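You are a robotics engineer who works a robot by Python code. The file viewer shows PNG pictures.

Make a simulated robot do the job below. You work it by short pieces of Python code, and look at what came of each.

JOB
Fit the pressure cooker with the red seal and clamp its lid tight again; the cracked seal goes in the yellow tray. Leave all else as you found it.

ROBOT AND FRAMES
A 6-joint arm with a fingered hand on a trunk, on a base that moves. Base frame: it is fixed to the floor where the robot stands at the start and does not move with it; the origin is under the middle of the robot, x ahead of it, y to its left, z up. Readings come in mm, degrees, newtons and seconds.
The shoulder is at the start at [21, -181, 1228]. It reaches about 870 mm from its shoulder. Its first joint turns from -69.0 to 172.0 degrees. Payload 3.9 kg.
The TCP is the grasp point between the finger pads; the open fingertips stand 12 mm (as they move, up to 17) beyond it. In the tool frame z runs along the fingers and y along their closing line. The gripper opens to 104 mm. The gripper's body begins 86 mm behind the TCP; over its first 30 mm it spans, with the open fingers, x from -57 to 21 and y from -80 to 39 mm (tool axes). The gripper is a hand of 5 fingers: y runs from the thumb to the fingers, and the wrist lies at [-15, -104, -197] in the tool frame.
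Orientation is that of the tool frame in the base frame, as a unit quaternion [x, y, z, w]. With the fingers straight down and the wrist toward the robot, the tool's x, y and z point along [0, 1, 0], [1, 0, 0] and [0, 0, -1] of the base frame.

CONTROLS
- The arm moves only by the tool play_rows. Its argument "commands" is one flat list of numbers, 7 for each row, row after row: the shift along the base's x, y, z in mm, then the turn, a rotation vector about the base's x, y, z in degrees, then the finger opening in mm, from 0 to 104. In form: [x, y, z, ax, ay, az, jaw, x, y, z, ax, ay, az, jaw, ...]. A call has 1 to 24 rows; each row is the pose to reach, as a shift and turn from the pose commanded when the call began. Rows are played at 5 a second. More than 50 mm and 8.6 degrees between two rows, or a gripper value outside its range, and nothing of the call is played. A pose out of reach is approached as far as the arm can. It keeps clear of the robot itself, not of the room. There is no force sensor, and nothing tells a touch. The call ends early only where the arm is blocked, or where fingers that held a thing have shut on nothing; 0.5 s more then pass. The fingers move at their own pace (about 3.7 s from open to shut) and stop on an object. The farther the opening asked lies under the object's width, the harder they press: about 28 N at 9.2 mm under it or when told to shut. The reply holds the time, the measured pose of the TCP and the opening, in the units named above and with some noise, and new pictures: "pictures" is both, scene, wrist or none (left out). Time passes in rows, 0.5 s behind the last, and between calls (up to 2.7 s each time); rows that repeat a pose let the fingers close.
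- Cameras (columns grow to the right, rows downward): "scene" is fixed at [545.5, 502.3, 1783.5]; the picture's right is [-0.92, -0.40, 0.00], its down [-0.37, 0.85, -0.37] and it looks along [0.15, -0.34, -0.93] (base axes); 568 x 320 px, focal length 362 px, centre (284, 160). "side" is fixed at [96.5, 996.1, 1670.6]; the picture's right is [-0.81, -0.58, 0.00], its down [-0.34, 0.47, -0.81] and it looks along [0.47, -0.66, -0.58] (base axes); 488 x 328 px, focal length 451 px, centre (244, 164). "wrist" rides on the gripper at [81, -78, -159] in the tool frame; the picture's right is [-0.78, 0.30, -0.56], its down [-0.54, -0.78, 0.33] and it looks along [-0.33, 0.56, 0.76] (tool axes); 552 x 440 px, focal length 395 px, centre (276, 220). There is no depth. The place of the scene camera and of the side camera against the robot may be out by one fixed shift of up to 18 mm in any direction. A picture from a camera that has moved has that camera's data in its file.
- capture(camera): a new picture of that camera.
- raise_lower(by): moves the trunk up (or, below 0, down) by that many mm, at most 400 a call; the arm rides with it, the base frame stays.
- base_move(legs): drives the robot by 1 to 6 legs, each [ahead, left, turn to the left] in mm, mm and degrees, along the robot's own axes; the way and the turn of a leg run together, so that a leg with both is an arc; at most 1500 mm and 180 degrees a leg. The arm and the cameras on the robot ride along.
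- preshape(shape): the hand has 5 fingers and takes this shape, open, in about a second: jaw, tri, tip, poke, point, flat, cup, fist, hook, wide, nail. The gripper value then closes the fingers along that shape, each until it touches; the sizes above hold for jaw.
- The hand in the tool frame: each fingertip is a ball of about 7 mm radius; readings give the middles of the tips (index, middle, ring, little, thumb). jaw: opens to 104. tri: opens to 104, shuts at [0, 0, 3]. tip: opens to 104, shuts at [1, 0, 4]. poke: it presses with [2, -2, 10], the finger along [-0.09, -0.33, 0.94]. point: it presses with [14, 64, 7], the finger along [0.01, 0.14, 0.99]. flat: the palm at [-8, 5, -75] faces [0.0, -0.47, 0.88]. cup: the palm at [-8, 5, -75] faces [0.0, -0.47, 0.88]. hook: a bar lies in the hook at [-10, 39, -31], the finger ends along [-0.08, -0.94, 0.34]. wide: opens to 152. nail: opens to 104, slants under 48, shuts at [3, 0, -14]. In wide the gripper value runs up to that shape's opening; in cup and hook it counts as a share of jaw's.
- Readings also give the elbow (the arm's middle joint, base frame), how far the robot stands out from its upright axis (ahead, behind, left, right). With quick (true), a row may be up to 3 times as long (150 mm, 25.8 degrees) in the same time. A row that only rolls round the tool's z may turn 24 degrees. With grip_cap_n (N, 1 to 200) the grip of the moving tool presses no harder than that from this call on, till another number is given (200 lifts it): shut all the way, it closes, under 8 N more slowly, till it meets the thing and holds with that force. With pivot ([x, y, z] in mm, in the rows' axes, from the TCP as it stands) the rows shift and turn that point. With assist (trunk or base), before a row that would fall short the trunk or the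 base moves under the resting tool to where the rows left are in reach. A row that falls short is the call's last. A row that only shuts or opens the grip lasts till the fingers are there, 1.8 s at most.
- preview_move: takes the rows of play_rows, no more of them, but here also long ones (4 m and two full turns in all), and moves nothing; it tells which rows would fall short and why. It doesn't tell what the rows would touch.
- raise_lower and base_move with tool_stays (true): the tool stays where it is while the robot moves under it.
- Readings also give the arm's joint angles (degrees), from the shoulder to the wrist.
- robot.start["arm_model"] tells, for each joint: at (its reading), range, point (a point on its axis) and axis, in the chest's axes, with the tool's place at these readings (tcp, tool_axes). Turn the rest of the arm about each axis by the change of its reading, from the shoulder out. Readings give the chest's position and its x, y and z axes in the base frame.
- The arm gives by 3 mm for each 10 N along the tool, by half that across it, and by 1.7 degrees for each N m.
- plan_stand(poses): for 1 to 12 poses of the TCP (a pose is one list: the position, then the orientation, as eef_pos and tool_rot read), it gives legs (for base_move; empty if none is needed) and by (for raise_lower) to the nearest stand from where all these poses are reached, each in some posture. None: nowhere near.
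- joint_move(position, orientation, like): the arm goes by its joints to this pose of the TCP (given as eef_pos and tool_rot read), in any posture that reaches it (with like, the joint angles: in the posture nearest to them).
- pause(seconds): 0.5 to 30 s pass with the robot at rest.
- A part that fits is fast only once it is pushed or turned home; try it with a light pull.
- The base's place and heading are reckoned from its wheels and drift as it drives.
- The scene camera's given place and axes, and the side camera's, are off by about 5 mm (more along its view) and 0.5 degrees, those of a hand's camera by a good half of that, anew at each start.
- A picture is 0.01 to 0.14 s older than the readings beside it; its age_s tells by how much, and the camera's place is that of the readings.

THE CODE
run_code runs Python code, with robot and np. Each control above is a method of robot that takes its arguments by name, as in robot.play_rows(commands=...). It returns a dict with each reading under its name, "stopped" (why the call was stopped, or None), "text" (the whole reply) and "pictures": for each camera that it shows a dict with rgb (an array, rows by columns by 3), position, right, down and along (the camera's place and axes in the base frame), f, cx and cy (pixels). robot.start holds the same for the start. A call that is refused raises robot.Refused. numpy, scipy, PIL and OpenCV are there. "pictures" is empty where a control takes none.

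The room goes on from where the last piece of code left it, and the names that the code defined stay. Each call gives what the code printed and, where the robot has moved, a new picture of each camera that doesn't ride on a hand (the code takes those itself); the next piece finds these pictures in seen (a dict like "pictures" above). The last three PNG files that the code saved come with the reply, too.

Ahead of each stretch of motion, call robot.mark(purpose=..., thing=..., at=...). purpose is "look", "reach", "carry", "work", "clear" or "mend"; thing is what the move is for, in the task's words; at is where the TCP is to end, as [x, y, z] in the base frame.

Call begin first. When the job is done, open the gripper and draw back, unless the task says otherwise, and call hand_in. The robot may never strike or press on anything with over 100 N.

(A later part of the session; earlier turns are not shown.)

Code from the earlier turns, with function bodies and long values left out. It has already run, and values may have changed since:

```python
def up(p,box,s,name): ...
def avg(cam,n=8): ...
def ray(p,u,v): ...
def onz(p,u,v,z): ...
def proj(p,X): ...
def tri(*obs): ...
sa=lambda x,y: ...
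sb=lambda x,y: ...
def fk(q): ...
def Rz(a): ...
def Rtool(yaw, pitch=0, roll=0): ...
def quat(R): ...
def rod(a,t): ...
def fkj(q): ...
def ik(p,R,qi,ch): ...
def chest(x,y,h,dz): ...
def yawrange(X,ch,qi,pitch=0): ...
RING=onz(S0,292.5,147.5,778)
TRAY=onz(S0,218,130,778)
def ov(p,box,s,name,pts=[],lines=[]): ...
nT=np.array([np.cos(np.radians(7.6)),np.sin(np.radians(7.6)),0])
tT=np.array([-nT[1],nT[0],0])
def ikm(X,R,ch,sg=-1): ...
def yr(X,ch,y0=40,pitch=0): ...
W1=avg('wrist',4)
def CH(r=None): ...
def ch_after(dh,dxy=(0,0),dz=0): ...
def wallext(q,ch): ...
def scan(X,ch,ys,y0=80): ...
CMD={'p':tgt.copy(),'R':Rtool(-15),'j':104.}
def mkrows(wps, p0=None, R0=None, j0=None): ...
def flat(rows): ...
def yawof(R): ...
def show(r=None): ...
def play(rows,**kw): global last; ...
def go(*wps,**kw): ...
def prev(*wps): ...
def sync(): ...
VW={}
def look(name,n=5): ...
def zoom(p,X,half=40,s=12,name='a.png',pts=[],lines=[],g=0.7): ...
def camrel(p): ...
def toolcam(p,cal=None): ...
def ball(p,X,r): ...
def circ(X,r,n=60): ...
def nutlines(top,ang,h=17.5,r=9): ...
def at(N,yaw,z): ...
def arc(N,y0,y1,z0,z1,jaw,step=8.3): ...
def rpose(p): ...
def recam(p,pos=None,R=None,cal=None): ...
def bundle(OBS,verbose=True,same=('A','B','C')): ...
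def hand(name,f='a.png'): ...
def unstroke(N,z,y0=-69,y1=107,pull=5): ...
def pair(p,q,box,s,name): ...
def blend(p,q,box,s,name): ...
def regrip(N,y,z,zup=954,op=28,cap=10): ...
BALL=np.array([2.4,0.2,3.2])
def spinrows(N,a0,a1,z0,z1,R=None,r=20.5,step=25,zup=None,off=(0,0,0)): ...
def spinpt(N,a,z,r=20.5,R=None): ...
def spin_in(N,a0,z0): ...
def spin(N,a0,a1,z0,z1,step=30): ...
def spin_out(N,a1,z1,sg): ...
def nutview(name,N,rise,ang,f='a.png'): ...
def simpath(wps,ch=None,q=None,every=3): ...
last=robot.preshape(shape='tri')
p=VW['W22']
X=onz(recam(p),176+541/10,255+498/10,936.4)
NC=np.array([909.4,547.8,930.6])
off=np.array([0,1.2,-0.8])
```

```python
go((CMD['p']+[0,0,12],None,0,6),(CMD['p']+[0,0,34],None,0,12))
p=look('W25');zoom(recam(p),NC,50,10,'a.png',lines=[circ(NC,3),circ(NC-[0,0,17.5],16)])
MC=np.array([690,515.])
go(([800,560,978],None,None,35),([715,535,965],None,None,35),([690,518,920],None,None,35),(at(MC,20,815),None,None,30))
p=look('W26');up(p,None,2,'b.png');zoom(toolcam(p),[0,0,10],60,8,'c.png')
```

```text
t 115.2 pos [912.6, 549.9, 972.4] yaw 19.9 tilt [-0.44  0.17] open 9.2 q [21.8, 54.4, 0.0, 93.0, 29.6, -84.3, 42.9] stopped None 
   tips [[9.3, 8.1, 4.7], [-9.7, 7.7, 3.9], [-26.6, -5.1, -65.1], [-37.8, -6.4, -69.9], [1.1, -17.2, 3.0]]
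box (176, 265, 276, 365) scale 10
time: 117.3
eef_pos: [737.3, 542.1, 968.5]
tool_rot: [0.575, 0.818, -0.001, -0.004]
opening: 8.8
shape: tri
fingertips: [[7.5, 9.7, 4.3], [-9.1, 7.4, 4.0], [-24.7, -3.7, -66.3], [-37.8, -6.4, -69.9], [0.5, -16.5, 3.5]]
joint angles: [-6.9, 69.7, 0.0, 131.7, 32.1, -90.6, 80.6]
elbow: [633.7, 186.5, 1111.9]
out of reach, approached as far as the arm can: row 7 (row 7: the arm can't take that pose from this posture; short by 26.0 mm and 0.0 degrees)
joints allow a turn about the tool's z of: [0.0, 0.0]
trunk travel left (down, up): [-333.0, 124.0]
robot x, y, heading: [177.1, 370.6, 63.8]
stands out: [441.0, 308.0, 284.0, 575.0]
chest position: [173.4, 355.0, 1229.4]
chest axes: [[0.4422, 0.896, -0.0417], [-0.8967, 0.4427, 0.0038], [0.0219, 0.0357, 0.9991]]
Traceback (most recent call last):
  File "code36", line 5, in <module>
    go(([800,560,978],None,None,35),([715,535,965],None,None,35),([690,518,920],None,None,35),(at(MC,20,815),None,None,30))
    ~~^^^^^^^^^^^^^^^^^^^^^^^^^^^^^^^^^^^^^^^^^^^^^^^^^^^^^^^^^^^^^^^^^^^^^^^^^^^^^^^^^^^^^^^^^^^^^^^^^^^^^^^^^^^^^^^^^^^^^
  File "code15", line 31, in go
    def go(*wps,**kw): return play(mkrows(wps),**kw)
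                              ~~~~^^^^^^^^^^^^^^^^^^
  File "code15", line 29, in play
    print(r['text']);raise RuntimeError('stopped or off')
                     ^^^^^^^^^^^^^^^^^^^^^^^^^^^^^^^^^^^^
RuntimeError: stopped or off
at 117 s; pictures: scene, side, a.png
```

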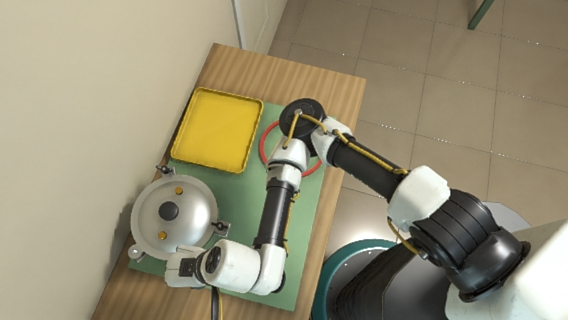

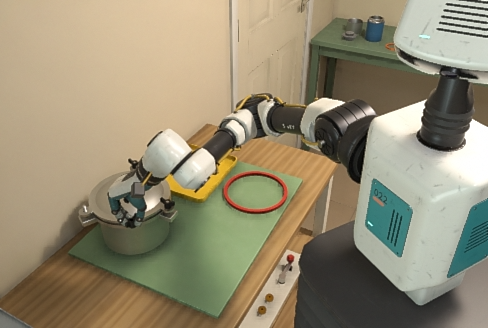

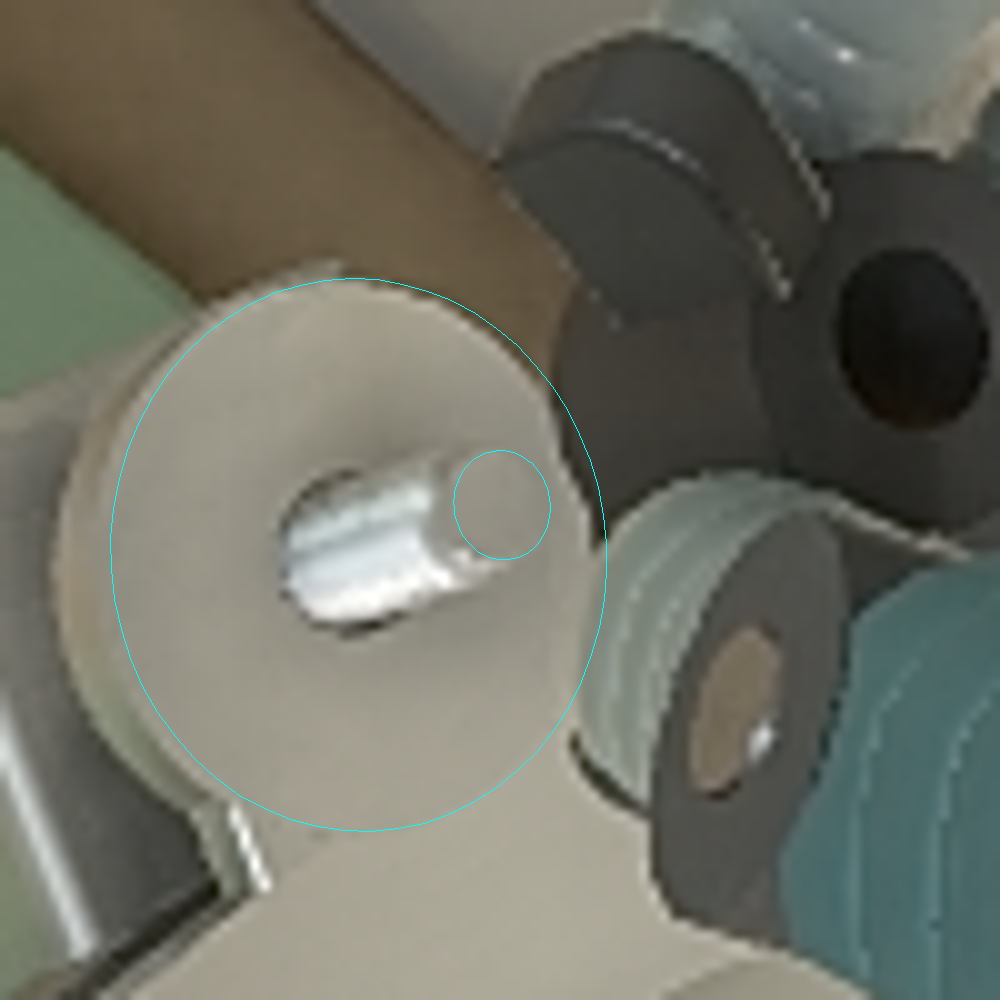

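```python
RINGw=RING+[-3,12,0];TRAYw=TRAY+[-3,12,0];PC=np.array([869,437,905.]);Bw=np.array([944,344,930.]);Aw=np.array([751,418,930.])
def okpose(X,R,ch):
    b=ikm(np.array(X,float),R,ch)
    if b is None or b[2]<3: return False
    J=fkj(b[0])[2];return np.linalg.svd(J,compute_uv=False)[-1]>25
def yaws(fn,ch,ys=range(-90,141,20)): return [y for y in ys if okpose(*fn(y),ch)]
ringpose=lambda c,z,s=-1:(lambda y:(np.r_[c[:2],z]+s*88*Rz(y)[:,0],Rtool(y)))
for h,t in[(42,300),(35,300),(35,240),(28,260),(28,200),(20,240),(20,300),(10,300)]:
    b=nT*225+tT*t;ch=chest(b[0],b[1],h,0)
    print(h,t,b[:2].round(),'B',yaws(lambda y:(Bw,Rtool(y)),ch,range(-70,111,10)),'A',yaws(lambda y:(Aw,Rtool(y)),ch,[-70,-60,-50,80,90,100,110,120,130]))
    for s in(-1,1):print('    side',s,'ring',yaws(ringpose(RINGw,785,s),ch),'tray',yaws(ringpose(TRAYw,790,s),ch),'pot',yaws(ringpose(PC,912,s),ch))
```

```text
42 300 [183. 327.] B [-70, -60, -50, -40, -30, -20, -10, 0, 10, 20, 30, 40, 50, 60, 70, 80] A [80, 90, 100, 110, 120]
    side -1 ring [-50, 130] tray [-70, -50, -30, -10, 50] pot [-70, -50, -30, -10, 10, 30, 50, 70, 90]
    side 1 ring [] tray [] pot [-70, -50, -30, -10, 10, 30, 50, 70, 90, 110, 130]
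35 300 [183. 327.] B [-60, -50, -40, -30, -20, -10, 0, 10, 20, 30, 40, 50, 60, 70] A [-50, 80, 90, 100, 110]
    side -1 ring [-70, -50, -30, 110, 130] tray [-70, -50, -30, -10, 10, 30, 50] pot [-50, -30, -10, 10, 30, 50, 70, 90]
    side 1 ring [-90, -70, -50, -30, -10, 10, 30, 50, 70, 90, 110, 130] tray [] pot [-90, -70, -50, -30, -10, 10, 30, 50, 70, 90]
35 240 [191. 268.] B [-50, -40, -30, -20, -10, 0, 10, 20, 30, 40, 50, 60, 70] A [-50, 80, 90, 100, 110]
    side -1 ring [-70, -50, -30, -10, 110, 130] tray [-70, -50, -30, -10, 10, 30, 50] pot [-50, -30, -10, 10, 30, 50, 70, 90]
    side 1 ring [-70, -50, -30, -10, 10, 30, 50, 70, 90, 110, 130] tray [] pot [-50, -30, -10, 10, 30, 50]
28 260 [189. 287.] B [-40, -30, -20, -10, 0, 10, 20, 30, 40, 50, 60] A [80, 90, 100]
    side -1 ring [-70, -50, -30, -10, 90, 110, 130] tray [-50, -30, -10, 10, 30, 50] pot [10, 30, 50, 70, 90]
    side 1 ring [-70, -50, -30, -10, 10, 30, 50, 70, 90, 110, 130] tray [] pot []
28 200 [197. 228.] B [-20, -10, 0, 10, 20, 30, 40, 50, 60] A [80, 90, 100, 110]
    side -1 ring [-70, -50, -30, -10, 10, 90, 110, 130] tray [-50, -30, -10, 10, 30, 50] pot [30, 50, 70, 90]
    side 1 ring [-70, -50, -30, -10, 10, 30, 50, 70, 90, 110, 130] tray [] pot []
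20 240 [191. 268.] B [-10, 0, 10, 20, 30, 40] A [80, 90, 100, 110]
    side -1 ring [-90, -70, -50, -30, -10, 10, 30, 70, 90, 110] tray [-50, -30, -10, 10, 30, 50] pot [30, 50, 70, 90]
    side 1 ring [-90, -70, -50, -30, -10, 10, 30, 50, 70, 90, 110] tray [] pot []
20 300 [183. 327.] B [-30, -20, -10, 0, 10, 20, 30, 40, 50] A [80, 90, 100]
    side -1 ring [-90, -70, -50, -30, -10, 10, 70, 90, 110] tray [-50, -30, -10, 10, 30, 50] pot [10, 30, 50, 70, 90]
    side 1 ring [-90, -70, -50, -30, -10, 10, 30, 50, 70, 90, 110] tray [] pot []
10 300 [183. 327.] B [] A [80, 90, 100, 110]
    side -1 ring [-90, -70, -50, -30, -10, 10, 30, 50, 70, 90, 110] tray [-50, -30, -10, 10, 30] pot [50, 70]
    side 1 ring [-90, -70, -50, -30, -10, 10, 30, 50, 70, 90, 110] tray [] pot []
at 117 s; pictures: none, as the robot has not moved
```

```python
robot.mark(purpose='carry',thing='left far wing nut',at=[690,515,785])
last=robot.base_move(legs=[[-26.7,-28.7,-26.8]],tool_stays=True);print(last['text'])
sync();CMD['R']=Rtool(yawof(CMD['R']));CMD['j']=0
wp=[([700,522,945],20,None,35),([690,516,900],None,None,35),(at(MC,20,815),None,None,30)]
prev(*wp);simpath(wp)
```

```text
time: 121.2
eef_pos: [737.1, 545.7, 968.9]
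tool_rot: [0.575, 0.818, -0.001, -0.005]
opening: 8.8
shape: tri
fingertips: [[8.8, 8.7, 3.1], [-9.1, 8.3, 4.3], [-24.7, -3.7, -66.3], [-37.8, -6.4, -69.9], [-0.6, -15.3, 2.6]]
joint angles: [35.2, -10.8, 0.0, 101.4, -23.1, -98.4, 13.2]
elbow: [427.5, 395.7, 972.7]
trunk travel left (down, up): [-333.0, 124.0]
robot x, y, heading: [182.4, 338.6, 40.8]
stands out: [599.0, 301.0, 284.0, 289.0]
chest position: [170.6, 328.7, 1229.7]
chest axes: [[0.7572, 0.6517, -0.0436], [-0.6523, 0.7579, 0.0012], [0.0338, 0.0275, 0.999]]
cut short: leg 1
would fall short: row 2, 3, 4, 5, 6, 7 (row 2: the arm would meet the robot's body; short by 13.0 mm and 0.0 degrees; the last pose is in reach with the trunk moved by 100.0 mm; with assist the robot looks for a place from which the rows are in reach)
fingertips at the last pose, as now bent (base frame): [[698.0, 525.0, 811.0], [703.0, 508.0, 811.0], [697.0, 489.0, 881.0], [700.0, 477.0, 885.0], [677.0, 507.0, 812.0]]
[719. 534. 957.] 20 [ 31. -12.   0. 105. -25. -97.  12.] 0 11 elbow [407. 389. 959.]
[690. 516. 900.] 20 [ 20. -14.   0. 109. -26. -90.  12.] 0 9 elbow [358. 363. 933.]
[692. 516. 815.] 20 [ 13. -12.   0. 101. -24. -76.  18.] 0 11 elbow [340. 330. 917.]
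at 121 s; pictures: scene, side
```

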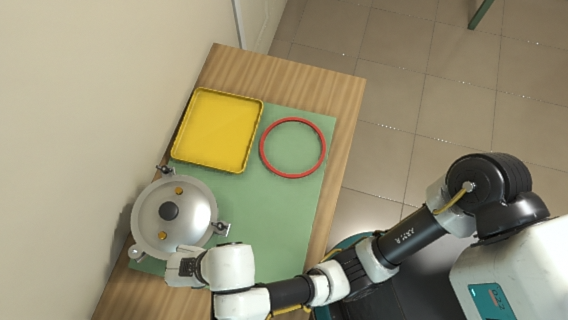

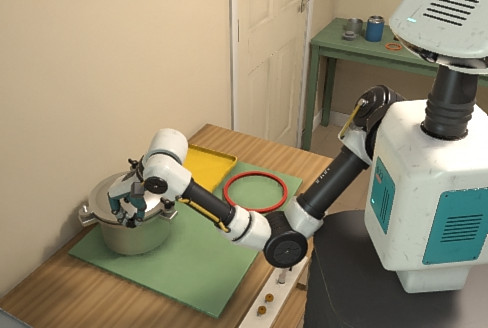

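```python
MC=np.array([840,695.]);MB=np.array([795,652.]);MA=np.array([750,610.])
for M,y in((MC,50),(MB,50),(MA,50),(MA,60)):
    wp=[([M[0]-20,M[1]-20,950],y,None,35),([M[0],M[1],900],None,None,35),(at(M,y,777),None,None,30)]
    prev(*wp);simpath(wp,every=20)
```

```text
would fall short: row 10, 11, 12 (row 10: the arm is stretched; short by 5.0 mm and 0.0 degrees; the last pose is in reach with the trunk moved by -150.0 mm; with assist the robot looks for a place from which the rows are in reach)
fingertips at the last pose, as now bent (base frame): [[841.0, 707.0, 773.0], [853.0, 695.0, 773.0], [858.0, 676.0, 843.0], [866.0, 666.0, 847.0], [832.0, 682.0, 774.0]]
[754. 572. 965.] 26 [ 38.  -9.   0.  95. -18. -94.  11.] 0 14 elbow [443. 400. 981.]
[841. 696. 826.] 50 [ 69.  -4.   0.  10.   3. -40.  -7.] 4 8 elbow [ 538.  444. 1128.]
[841. 696. 802.] 50 [ 67.  -4.   0.  10.   3. -38.  -7.] 18 8 elbow [ 536.  441. 1117.]
[841. 697. 777.] 50 [ 65.  -4.   0.  10.   2. -35.  -7.] 28 8 elbow [ 533.  438. 1105.]
every row is in reach
fingertips at the last pose, as now bent (base frame): [[796.0, 664.0, 773.0], [808.0, 652.0, 773.0], [813.0, 633.0, 843.0], [821.0, 623.0, 847.0], [787.0, 639.0, 774.0]]
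[747. 567. 964.] 27 [ 37. -10.   0.  97. -18. -95.   9.] 0 13 elbow [438. 397. 977.]
[796. 654. 777.] 50 [ 44.  -5.   0.  50.   1. -55.  -8.] 0 18 elbow [ 480.  397. 1002.]
every row is in reach
fingertips at the last pose, as now bent (base frame): [[751.0, 622.0, 773.0], [763.0, 610.0, 773.0], [768.0, 591.0, 843.0], [776.0, 581.0, 847.0], [742.0, 597.0, 774.0]]
[735. 557. 964.] 27 [ 35. -10.   0. 101. -18. -97.   8.] 0 13 elbow [430. 393. 970.]
[751. 612. 777.] 50 [ 30.  -6.   0.  73.   0. -64.  -8.] 0 17 elbow [432. 360. 952.]
every row is in reach
fingertips at the last pose, as now bent (base frame): [[748.0, 622.0, 773.0], [763.0, 612.0, 773.0], [771.0, 594.0, 843.0], [781.0, 586.0, 847.0], [744.0, 596.0, 774.0]]
[736. 555. 965.] 28 [ 35. -10.   0. 101. -17. -97.   8.] 0 13 elbow [431. 391. 970.]
[751. 612. 777.] 60 [ 31.  -3.   0.  73.   9. -66. -20.] 0 20 elbow [445. 355. 955.]
at 121 s; pictures: scene, side
```

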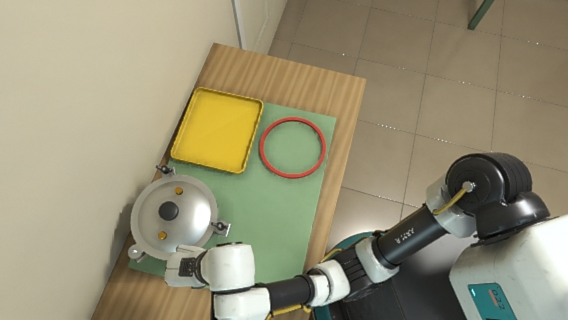

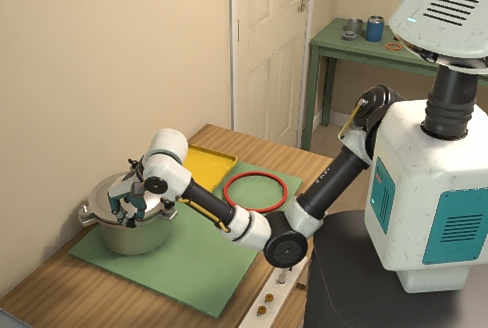

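```python
import cv2
MC=np.array([800,650.]);MB=np.array([757,607.])
robot.mark(purpose='carry',thing='left far wing nut',at=[800,650,777])
go(([780,630,950],50,None,35),([800,650,900],None,None,35),(at(MC,50,805),None,None,30))
p=look('W26');up(p,None,2,'b.png')
def rect(p,x0,x1,y0,y1,z,res=1.):
    xs,ys=np.meshgrid(np.arange(x0,x1,res),np.arange(y0,y1,res));uv=proj(p,np.dstack([xs,ys,np.full_like(xs,z)])).astype(np.float32)
    return cv2.remap(np.asarray(p['rgb'],np.float32),uv[...,0],uv[...,1],cv2.INTER_CUBIC)
def hp(a):
    g=np.log(a.mean(2)+5);return cv2.GaussianBlur(g,(0,0),1)-cv2.GaussianBlur(g,(0,0),6)
def woodmask(a): return cv2.erode(((a[...,0]>a[...,1]*1.15)&(a[...,1]>a[...,2]*1.25)&(a[...,2]>25)).astype(np.uint8),np.ones((25,25),np.uint8))>0
for a,b in[('W7','W8'),('W5','W7'),('W5','W8'),('W22','W18'),('W26','W18'),('W26','W25')]:
    sc=[];zs=np.arange(745,778,1.)
    for z in zs:
        ia,ib=[rect(recam(VW[v]),760,990,580,790,z) for v in(a,b)];m=woodmask(ia)&woodmask(ib)
        sc.append(np.corrcoef(hp(ia)[m],hp(ib)[m])[0,1] if m.sum()>200 else 0)
    print(a,b,zs[np.argmax(sc)],max(sc),m.sum())
```

```text
t 124.2 pos [801.8, 650.3, 806.9] yaw 50.1 tilt [-0.66 -0.13] open 9.7 q [44.3, -4.4, 0.0, 55.4, 1.7, -61.1, -7.7] stopped None 
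   tips [[9.0, 9.3, 3.2], [-9.1, 8.3, 4.3], [-24.7, -3.7, -66.3], [-37.8, -6.4, -69.9], [0.4, -16.9, 3.7]]
code40:11: RuntimeWarning: invalid value encountered in log
  g=np.log(a.mean(2)+5);return cv2.GaussianBlur(g,(0,0),1)-cv2.GaussianBlur(g,(0,0),6)
W7 W8 745.0 nan 1306
W5 W7 745.0 nan 1242
W5 W8 745.0 0 0
W22 W18 745.0 nan 1678
W26 W18 745.0 nan 13433
W26 W25 745.0 0 0
at 124 s; pictures: scene, side, b.png
```

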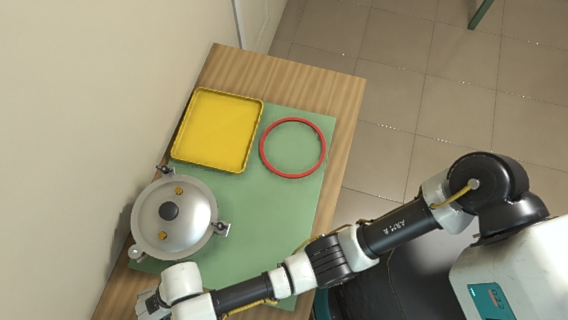

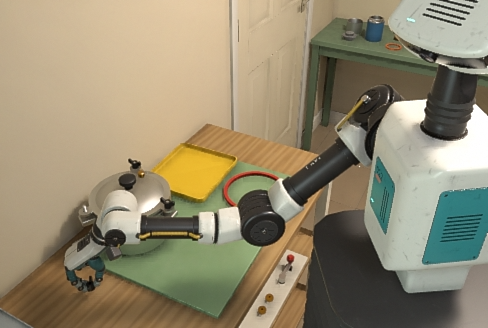

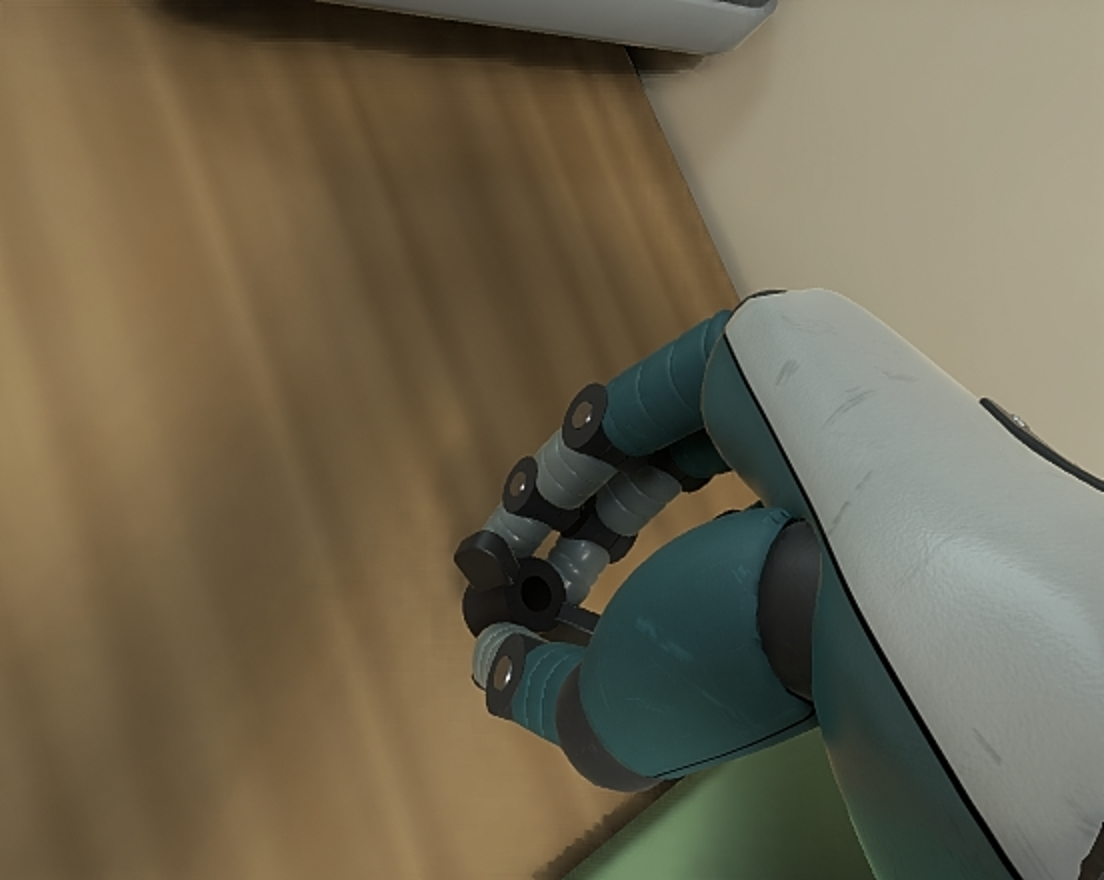

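```python
def hp(a):
    g=np.log(np.clip(a.mean(2),0,255)+5);return cv2.GaussianBlur(g,(0,0),1)-cv2.GaussianBlur(g,(0,0),6)
for a,b in[('W7','W8'),('W5','W7'),('W22','W18'),('W26','W18'),('W26','W1'),('W8','W1')]:
    VW['W1']=W1
    sc=[];zs=np.arange(745,778,1.)
    for z in zs:
        ia,ib=[rect(recam(VW[v]) if v!='W1' else W1,760,990,580,790,z) for v in(a,b)];m=woodmask(ia)&woodmask(ib)
        sc.append(np.corrcoef(hp(ia)[m],hp(ib)[m])[0,1] if m.sum()>200 else 0)
    print(a,b,zs[np.argmax(sc)],max(sc),m.sum())
for z in(752,756,760,764,768,772):
    print(z,'back edge',[round(onz(recam(VW[v]),u,w,z)@nT,1) for v,u,w in[('W26',628/2,55/2),('W26',738/2,298/2),('W5',8/2.5,748/2.5),('W5',500/2.5,335/2.5),('W3',5/2.5,665/2.5),('W7',100/2,190/2)]],
     'mat edge',[round(onz(recam(VW[v]),u,w,z)@Rz(100)[:,0],1) for v,u,w in[('W26',565/2,878/2),('W26',683/2,783/2),('W5',140/2.5,832/2.5),('W5',480/2.5,1092/2.5),('W7',65/2,878/2),('W7',315/2,497/2)]])
```

```text
W7 W8 754.0 0.979471945057893 1306
W5 W7 759.0 0.8872562591429627 1242
W22 W18 747.0 0.9832961947520624 1678
W26 W18 756.0 0.918715178910605 13433
W26 W1 767.0 0.8712755734322625 15028
W8 W1 755.0 0.9741259849432911 26236
752 back edge [np.float64(1085.4), np.float64(1086.1), np.float64(1076.1), np.float64(1079.6), np.float64(1075.6), np.float64(1078.5)] mat edge [np.float64(419.5), np.float64(418.6), np.float64(418.8), np.float64(418.7), np.float64(400.8), np.float64(419.5)]
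756 back edge [np.float64(1079.6), np.float64(1080.3), np.float64(1075.7), np.float64(1079.1), np.float64(1074.7), np.float64(1076.2)] mat edge [np.float64(421.2), np.float64(420.3), np.float64(419.4), np.float64(419.3), np.float64(401.3), np.float64(419.8)]
760 back edge [np.float64(1073.8), np.float64(1074.4), np.float64(1075.2), np.float64(1078.6), np.float64(1073.8), np.float64(1074.0)] mat edge [np.float64(422.9), np.float64(422.0), np.float64(420.0), np.float64(419.9), np.float64(401.8), np.float64(420.1)]
764 back edge [np.float64(1068.0), np.float64(1068.6), np.float64(1074.7), np.float64(1078.1), np.float64(1072.8), np.float64(1071.7)] mat edge [np.float64(424.7), np.float64(423.8), np.float64(420.6), np.float64(420.4), np.float64(402.3), np.float64(420.4)]
768 back edge [np.float64(1062.1), np.float64(1062.7), np.float64(1074.3), np.float64(1077.6), np.float64(1071.9), np.float64(1069.4)] mat edge [np.float64(426.4), np.float64(425.5), np.float64(421.2), np.float64(421.0), np.float64(402.8), np.float64(420.6)]
772 back edge [np.float64(1056.3), np.float64(1056.9), np.float64(1073.8), np.float64(1077.1), np.float64(1071.0), np.float64(1067.1)] mat edge [np.float64(428.1), np.float64(427.3), np.float64(421.8), np.float64(421.6), np.float64(403.3), np.float64(420.9)]
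at 124 s; pictures: none, as the robot has not moved
```

```python
go((at(MC,50,781),None,None,12),(at(MC,50,771),None,None,4))
hand('W27');
```

```text
t 125.5 pos [801.2, 651.7, 773.6] yaw 50.1 tilt [-0.62 -0.02] open 10.7 q [44.4, -4.2, 0.0, 49.1, 2.1, -54.8, -8.1] stopped None 
   tips [[9.0, 9.3, 3.2], [-9.4, 7.2, 3.6], [-24.7, -3.7, -66.3], [-37.8, -6.4, -69.9], [1.9, -17.0, 3.2]]
box (207, 234, 327, 354) scale 8
at 126 s; pictures: scene, side, a.png
```

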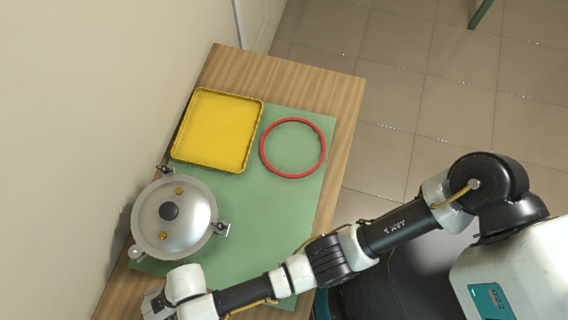

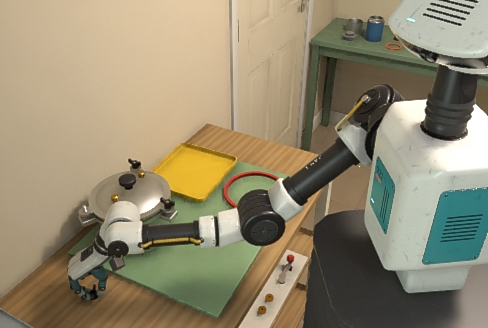

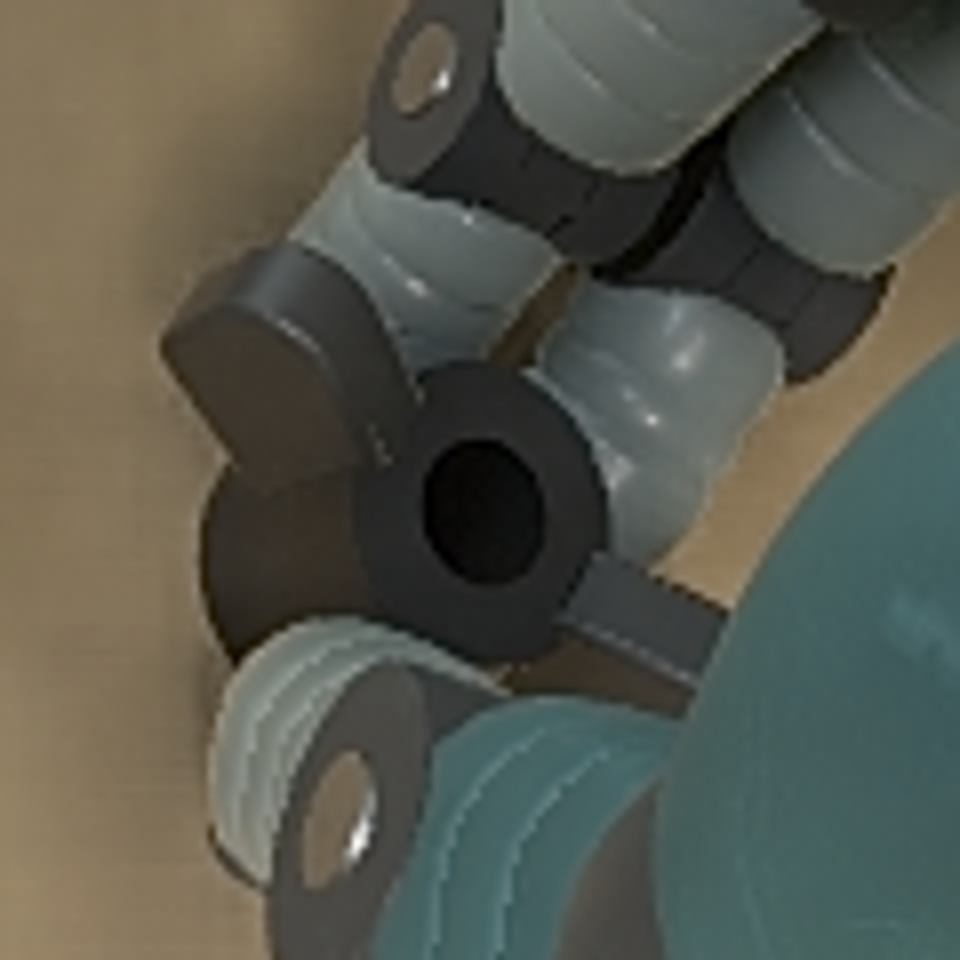

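```python
robot.mark(purpose='clear',thing='left far wing nut',at=[801,652,815])
go((None,None,28),(CMD['p']+[0,0,42],None,None,14))
p=look('W28');zoom(recam(p),[800,650,777],50,8,'c.png',lines=nutlines([800,650,776.3],135))
wp=[([800,645,930],48,None,40),([835,580,992],35,None,40),([900,430,995],-15,None,35),([943,345,975],-55,None,30),([943,345,955],-64,None,12)]
prev(*wp);simpath(wp,every=5);
```

```text
t 127.5 pos [802.5, 649.2, 813.9] yaw 50.1 tilt [-0.62 -0.02] open 28.6 q [44.0, -4.4, 0.0, 57.2, 1.6, -62.6, -7.6] stopped None 
   tips [[8.8, 21.2, 4.3], [-9.5, 20.8, 4.0], [-24.6, -7.3, -56.1], [-37.5, -7.8, -61.2], [-0.4, -21.4, 3.3]]
box (177, 256, 277, 356) scale 8
every row is in reach
fingertips at the last pose, as now bent (base frame): [[960.0, 328.0, 951.0], [944.0, 320.0, 951.0], [917.0, 338.0, 1011.0], [906.0, 334.0, 1017.0], [933.0, 363.0, 952.0]]
[801. 649. 852.] 49 [ 45.  -5.   0.  62.   1. -68.  -7.] 0 18 elbow [ 483.  398. 1005.]
[835. 580. 992.] 35 [ 50.   1.   0.  79.  -2. -90.   4.] 0 24 elbow [ 521.  387. 1029.]
[881. 473. 994.] -1 [ 49.   8.   0.  79. -15. -94.  32.] 0 21 elbow [ 542.  349. 1023.]
[926. 379. 983.] -39 [ 54.  15.   0.  62. -25. -99.  62.] 0 16 elbow [ 575.  329. 1052.]
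[943. 345. 955.] -64 [ 63.  16.   0.  38. -29. -98.  86.] 0 17 elbow [ 596.  339. 1097.]
at 127 s; pictures: scene, side, c.png
```

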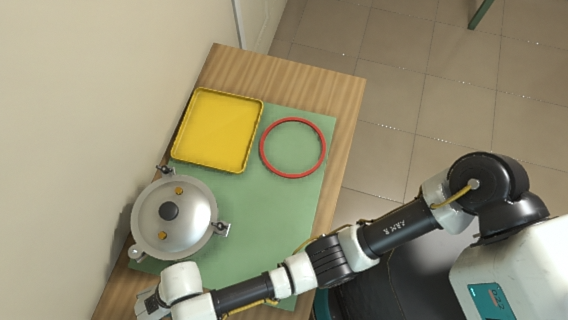

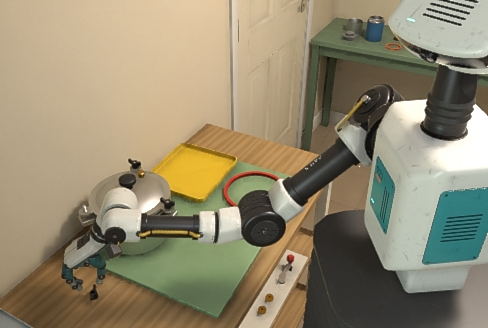

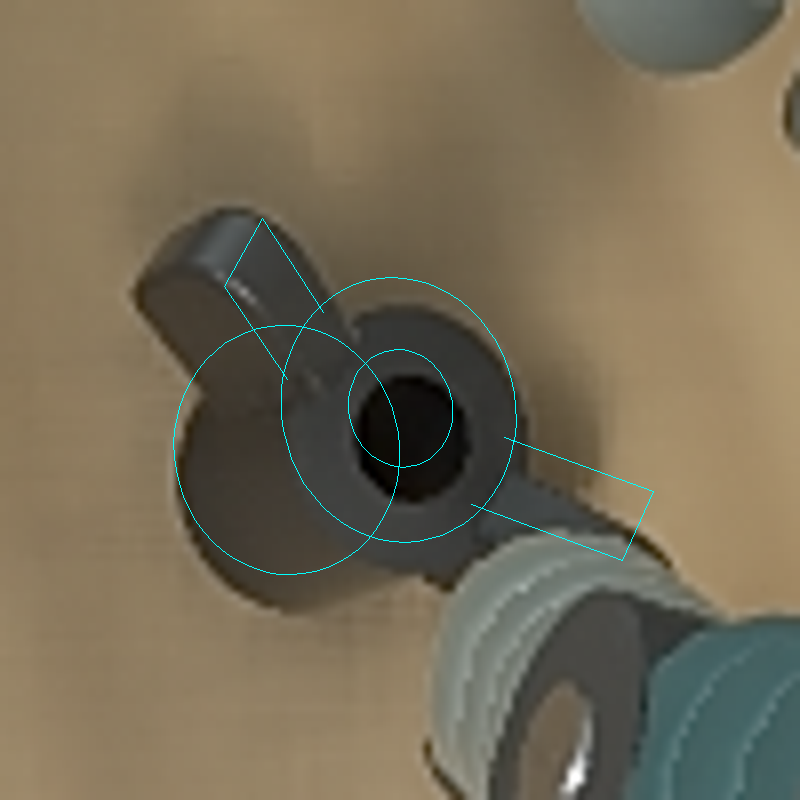

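```python
MCm=onz(recam(p),177+413/8,256+439/8,776.8);print('nut C at',MCm)
robot.mark(purpose='reach',thing='right far wing nut',at=[943,345,928])
go(*wp)
NB=np.array([944,344.3,930.6])
p=nutview('W29',NB,0,9);up(p,None,2,'b.png')
```

```text
nut C at [800.31 647.77 776.8 ]
t 132.0 pos [942.4, 342.5, 955.4] yaw -63.9 tilt [0.39 0.33] open 28.6 q [60.9, 16.1, 0.0, 42.1, -29.1, -100.1, 85.4] stopped None 
   tips [[8.8, 21.2, 4.3], [-9.5, 20.8, 4.0], [-24.6, -7.3, -56.1], [-37.5, -7.8, -61.2], [-0.4, -21.4, 3.3]]
box (188, 253, 288, 353) scale 10
at 132 s; pictures: scene, side, a.png, b.png
```

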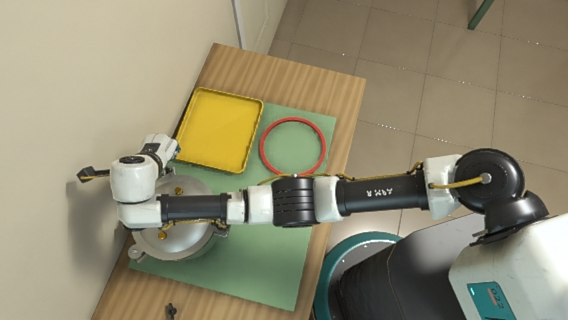

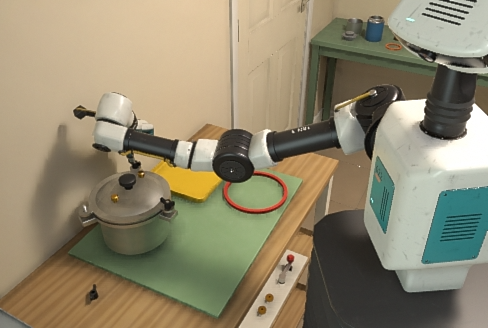

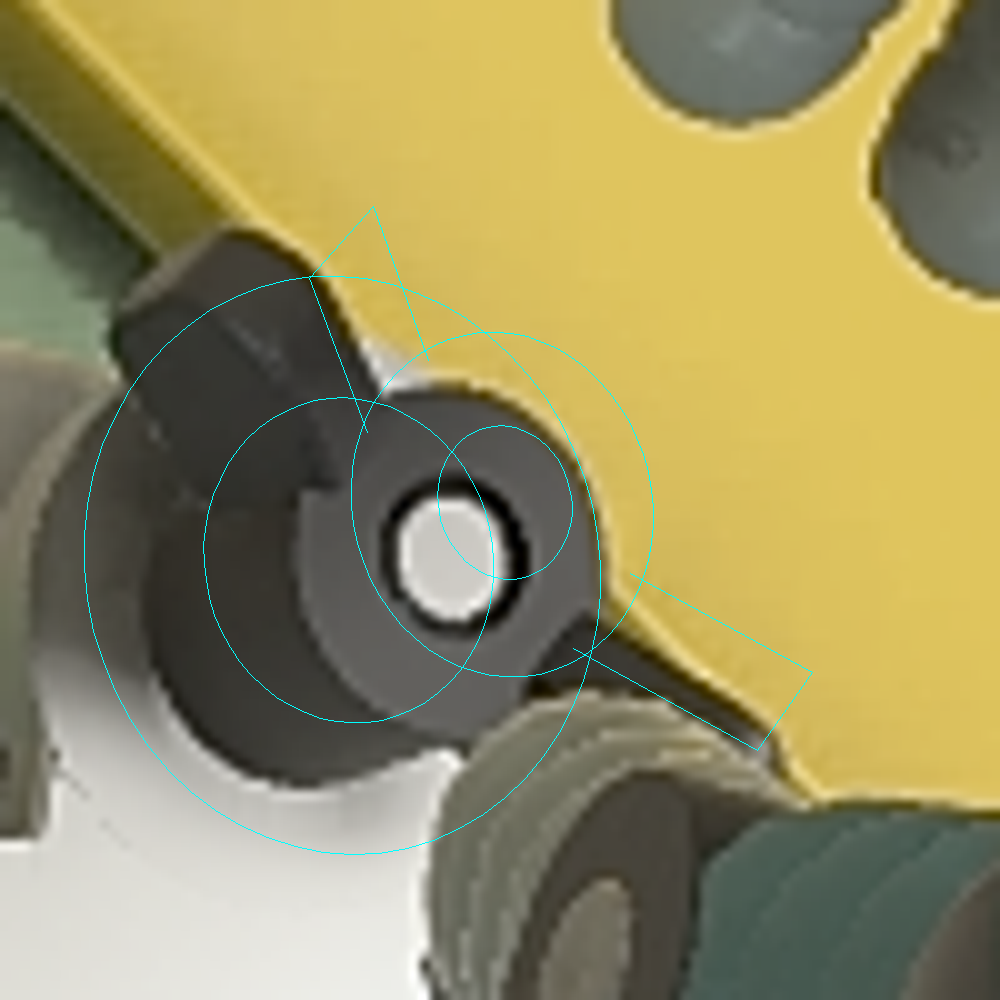

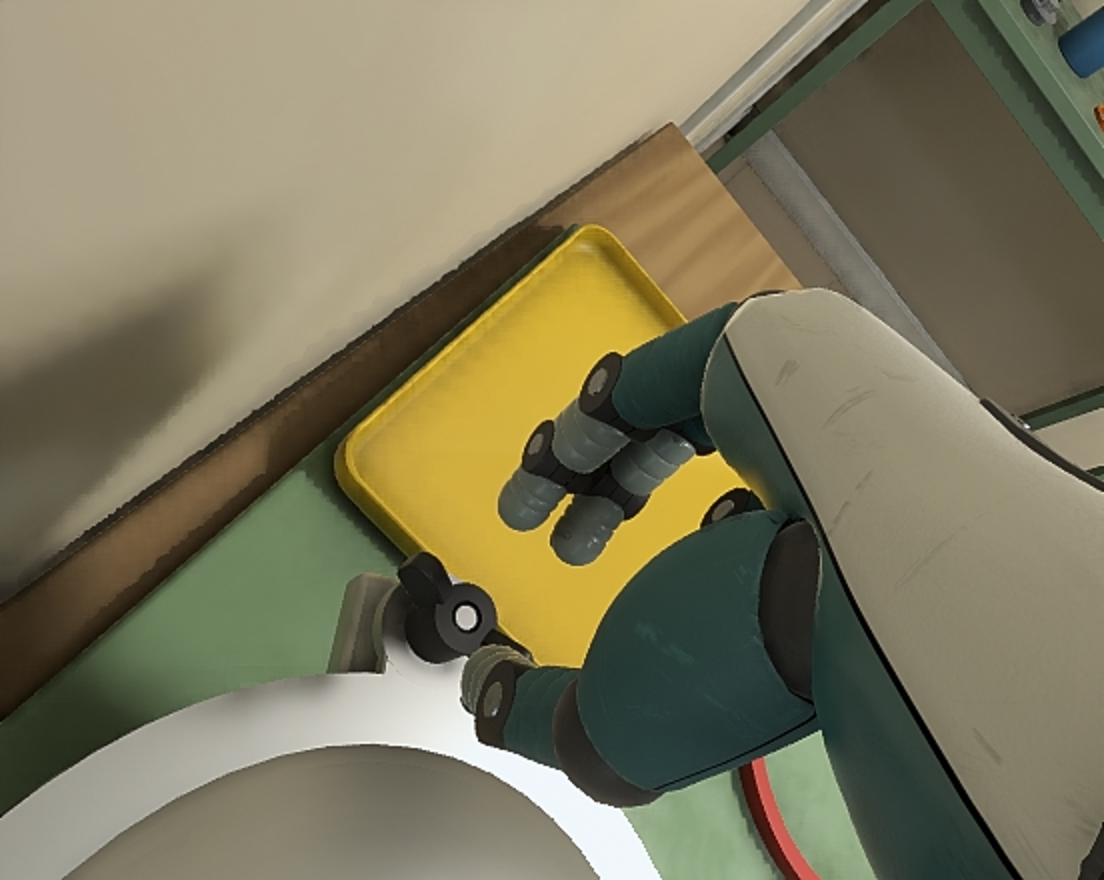

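```python
X=onz(recam(p),188+451/10,253+558/10,930.6);print(X);NB=X.copy()
off=np.array([0.4,1.8,-0.4]);NO=np.array([-0.5,-2.2,0])
go((at(NB+off,-66,940),-66,None,15),(at(NB+off,-66,927.3),None,None,7),(None,None,0),grip_cap_n=20)
hand('W30','b.png')
robot.mark(purpose='work',thing='right far wing nut',at=NB.tolist())
play(arc(NB+off,-66,8,927.3,927.6,0))
hand('W31');
```

```text
[943.62 348.5  930.6 ]
t 134.9 pos [944.8, 346.8, 928.2] yaw -66.5 tilt [-0.16  0.2 ] open 4.4 q [63.0, 15.4, 0.0, 32.7, -29.5, -95.7, 90.9] stopped None 
   tips [[11.2, 5.4, 5.3], [-8.6, 6.5, 2.8], [-25.0, -7.6, -61.0], [-35.7, -7.3, -67.0], [1.2, -16.4, 3.3]]
box (207, 234, 327, 354) scale 8
t 137.5 pos [946.9, 348.2, 928.1] yaw 8.3 tilt [-0.26  0.22] open 0.0 q [38.7, 28.8, 0.0, 77.0, 10.1, -80.9, 23.4] stopped None 
   tips [[11.6, -0.1, 4.3], [-4.8, 8.0, 4.4], [-25.3, -4.0, -64.8], [-37.6, -5.8, -70.4], [-12.1, -11.0, 1.0]]
box (207, 234, 327, 354) scale 8
at 137 s; pictures: scene, side, b.png, a.png
```

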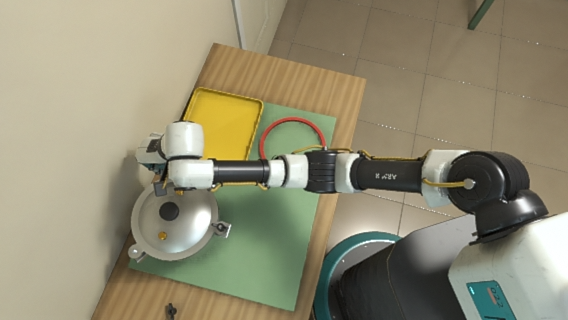

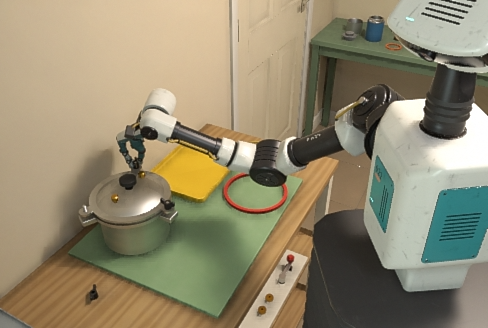

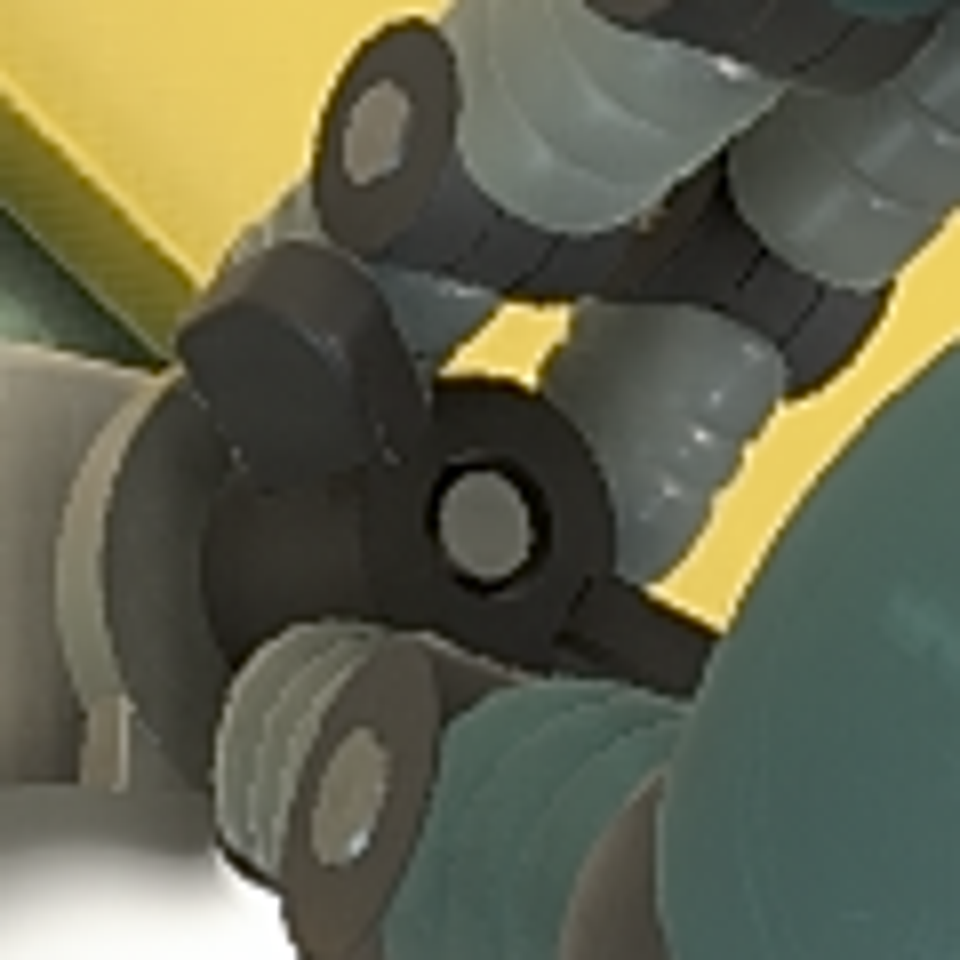

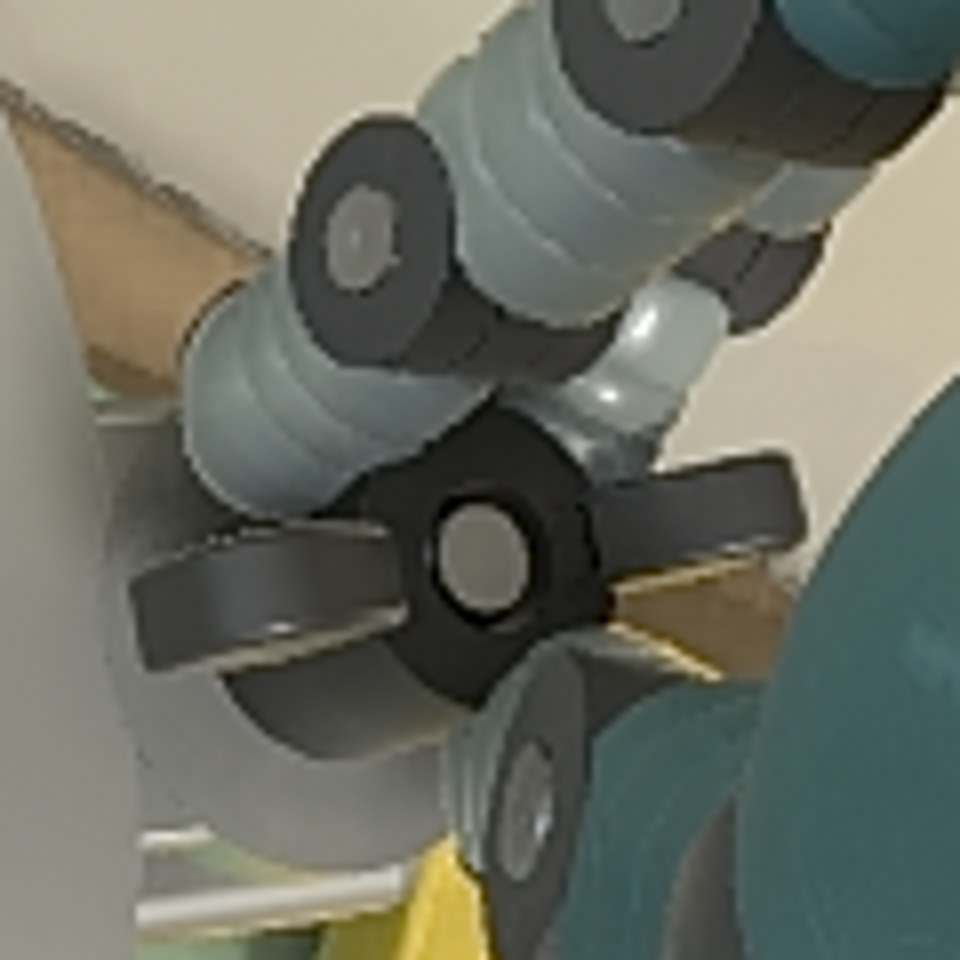

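```python
robot.mark(purpose='work',thing='right far wing nut',at=[944,348,935])
go((None,None,28),([944,349,955],None,None,14),([944,349,968],Rtool(8,15),None,14,8))
last=robot.preshape(shape='poke');show()
p=nutview('W32',NB,0.45,140)
```

```text
t 139.8 pos [945.4, 347.8, 968.2] yaw 8.2 tilt [14.02  2.44] open 29.1 q [30.1, 31.1, 0.0, 90.5, 5.1, -73.2, 30.1] stopped None 
   tips [[9.3, 21.3, 4.3], [-8.7, 21.5, 3.8], [-24.6, -6.8, -55.9], [-36.4, -7.7, -62.0], [-0.1, -21.7, 2.6]]
t 141.4 pos [945.2, 347.9, 968.3] yaw 8.2 tilt [13.92  2.53] open 0.0 q [30.1, 31.1, 0.0, 90.6, 5.2, -73.3, 30.1] stopped None 
   tips [[2.2, 4.1, 3.5], [-9.1, -4.0, -43.1], [-25.4, -7.6, -49.8], [-37.6, -8.8, -58.3], [9.5, 0.4, -37.9]]
box (173, 274, 273, 374) scale 10
at 141 s; pictures: scene, side, a.png
```

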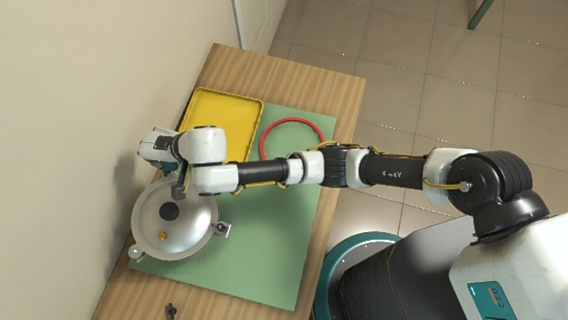

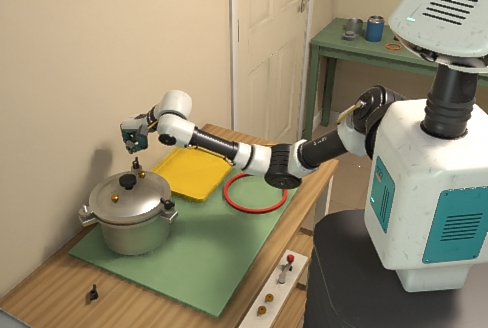

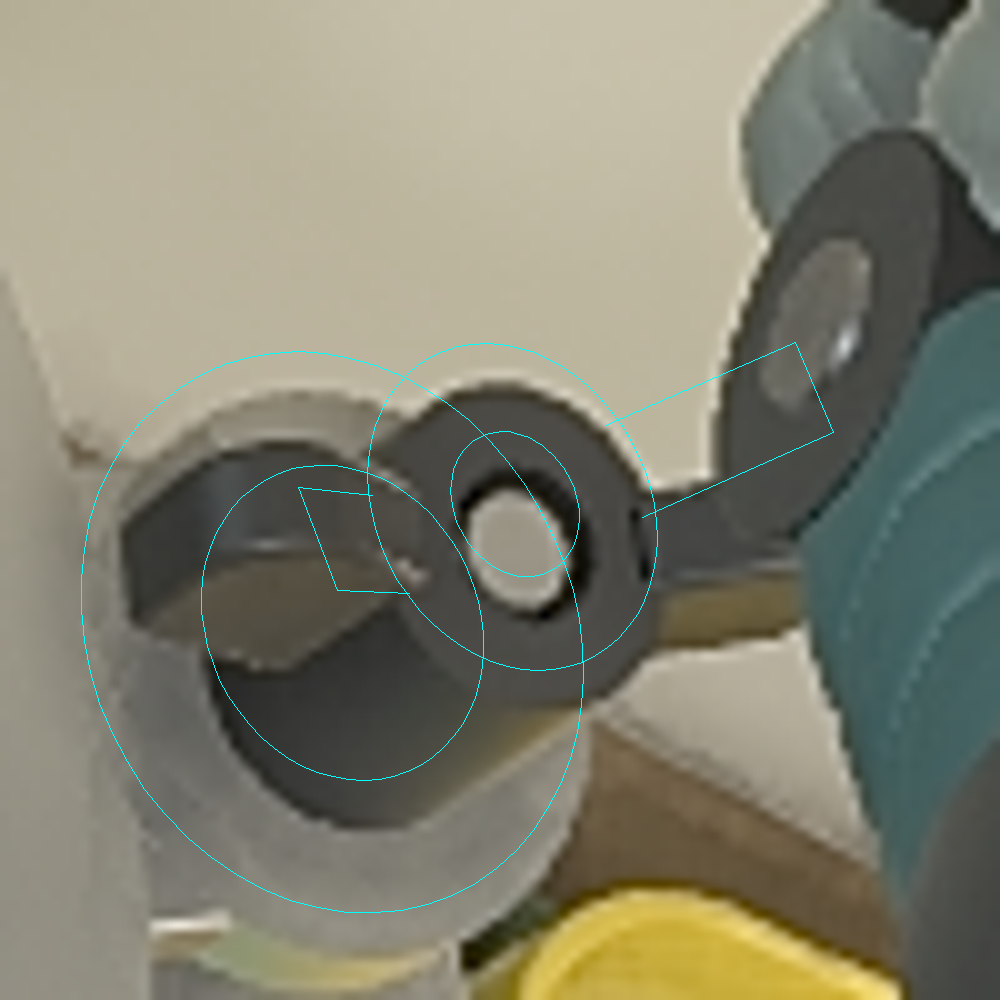

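```python
X=onz(recam(p),173+518/10,274+549/10,930.6);print(X)
for v,u,w in[('W30',486,525),('W31',484,557)]:print(onz(recam(VW[v]),207+u/8,234+w/8,930.6))
NB=np.array([942.8,347.5,930.6]);Nc=NB+[-0.6,1.0,0]
play(spin_in(Nc,50,930.5)+spin(Nc,50,1701,930.5,934.5)+spin_out(Nc,1701,934.5,1)[:2]+[(Nc+[-1,-1,37],Rtool(13,8),28),(Nc+[0,0,41],Rtool(17,3),28),(Nc+[0,0,41],Rtool(20),28)])
p=nutview('W33',NB,5.3,110)
```

```text
[942.06 346.98 930.6 ]
[943.59 349.64 930.6 ]
[942.07 347.01 930.6 ]
t 155.7 pos [943.4, 346.4, 970.8] yaw 20.0 tilt [-0.54  0.23] open 0.0 q [40.8, 33.7, 0.0, 80.8, 21.9, -84.9, 12.9] stopped None 
   tips [[3.1, 0.3, 2.6], [-9.4, -3.8, -46.7], [-25.1, -7.3, -55.5], [-37.5, -9.3, -61.3], [5.9, -2.9, -41.2]]
box (176, 257, 276, 357) scale 10
at 156 s; pictures: scene, side, a.png
```

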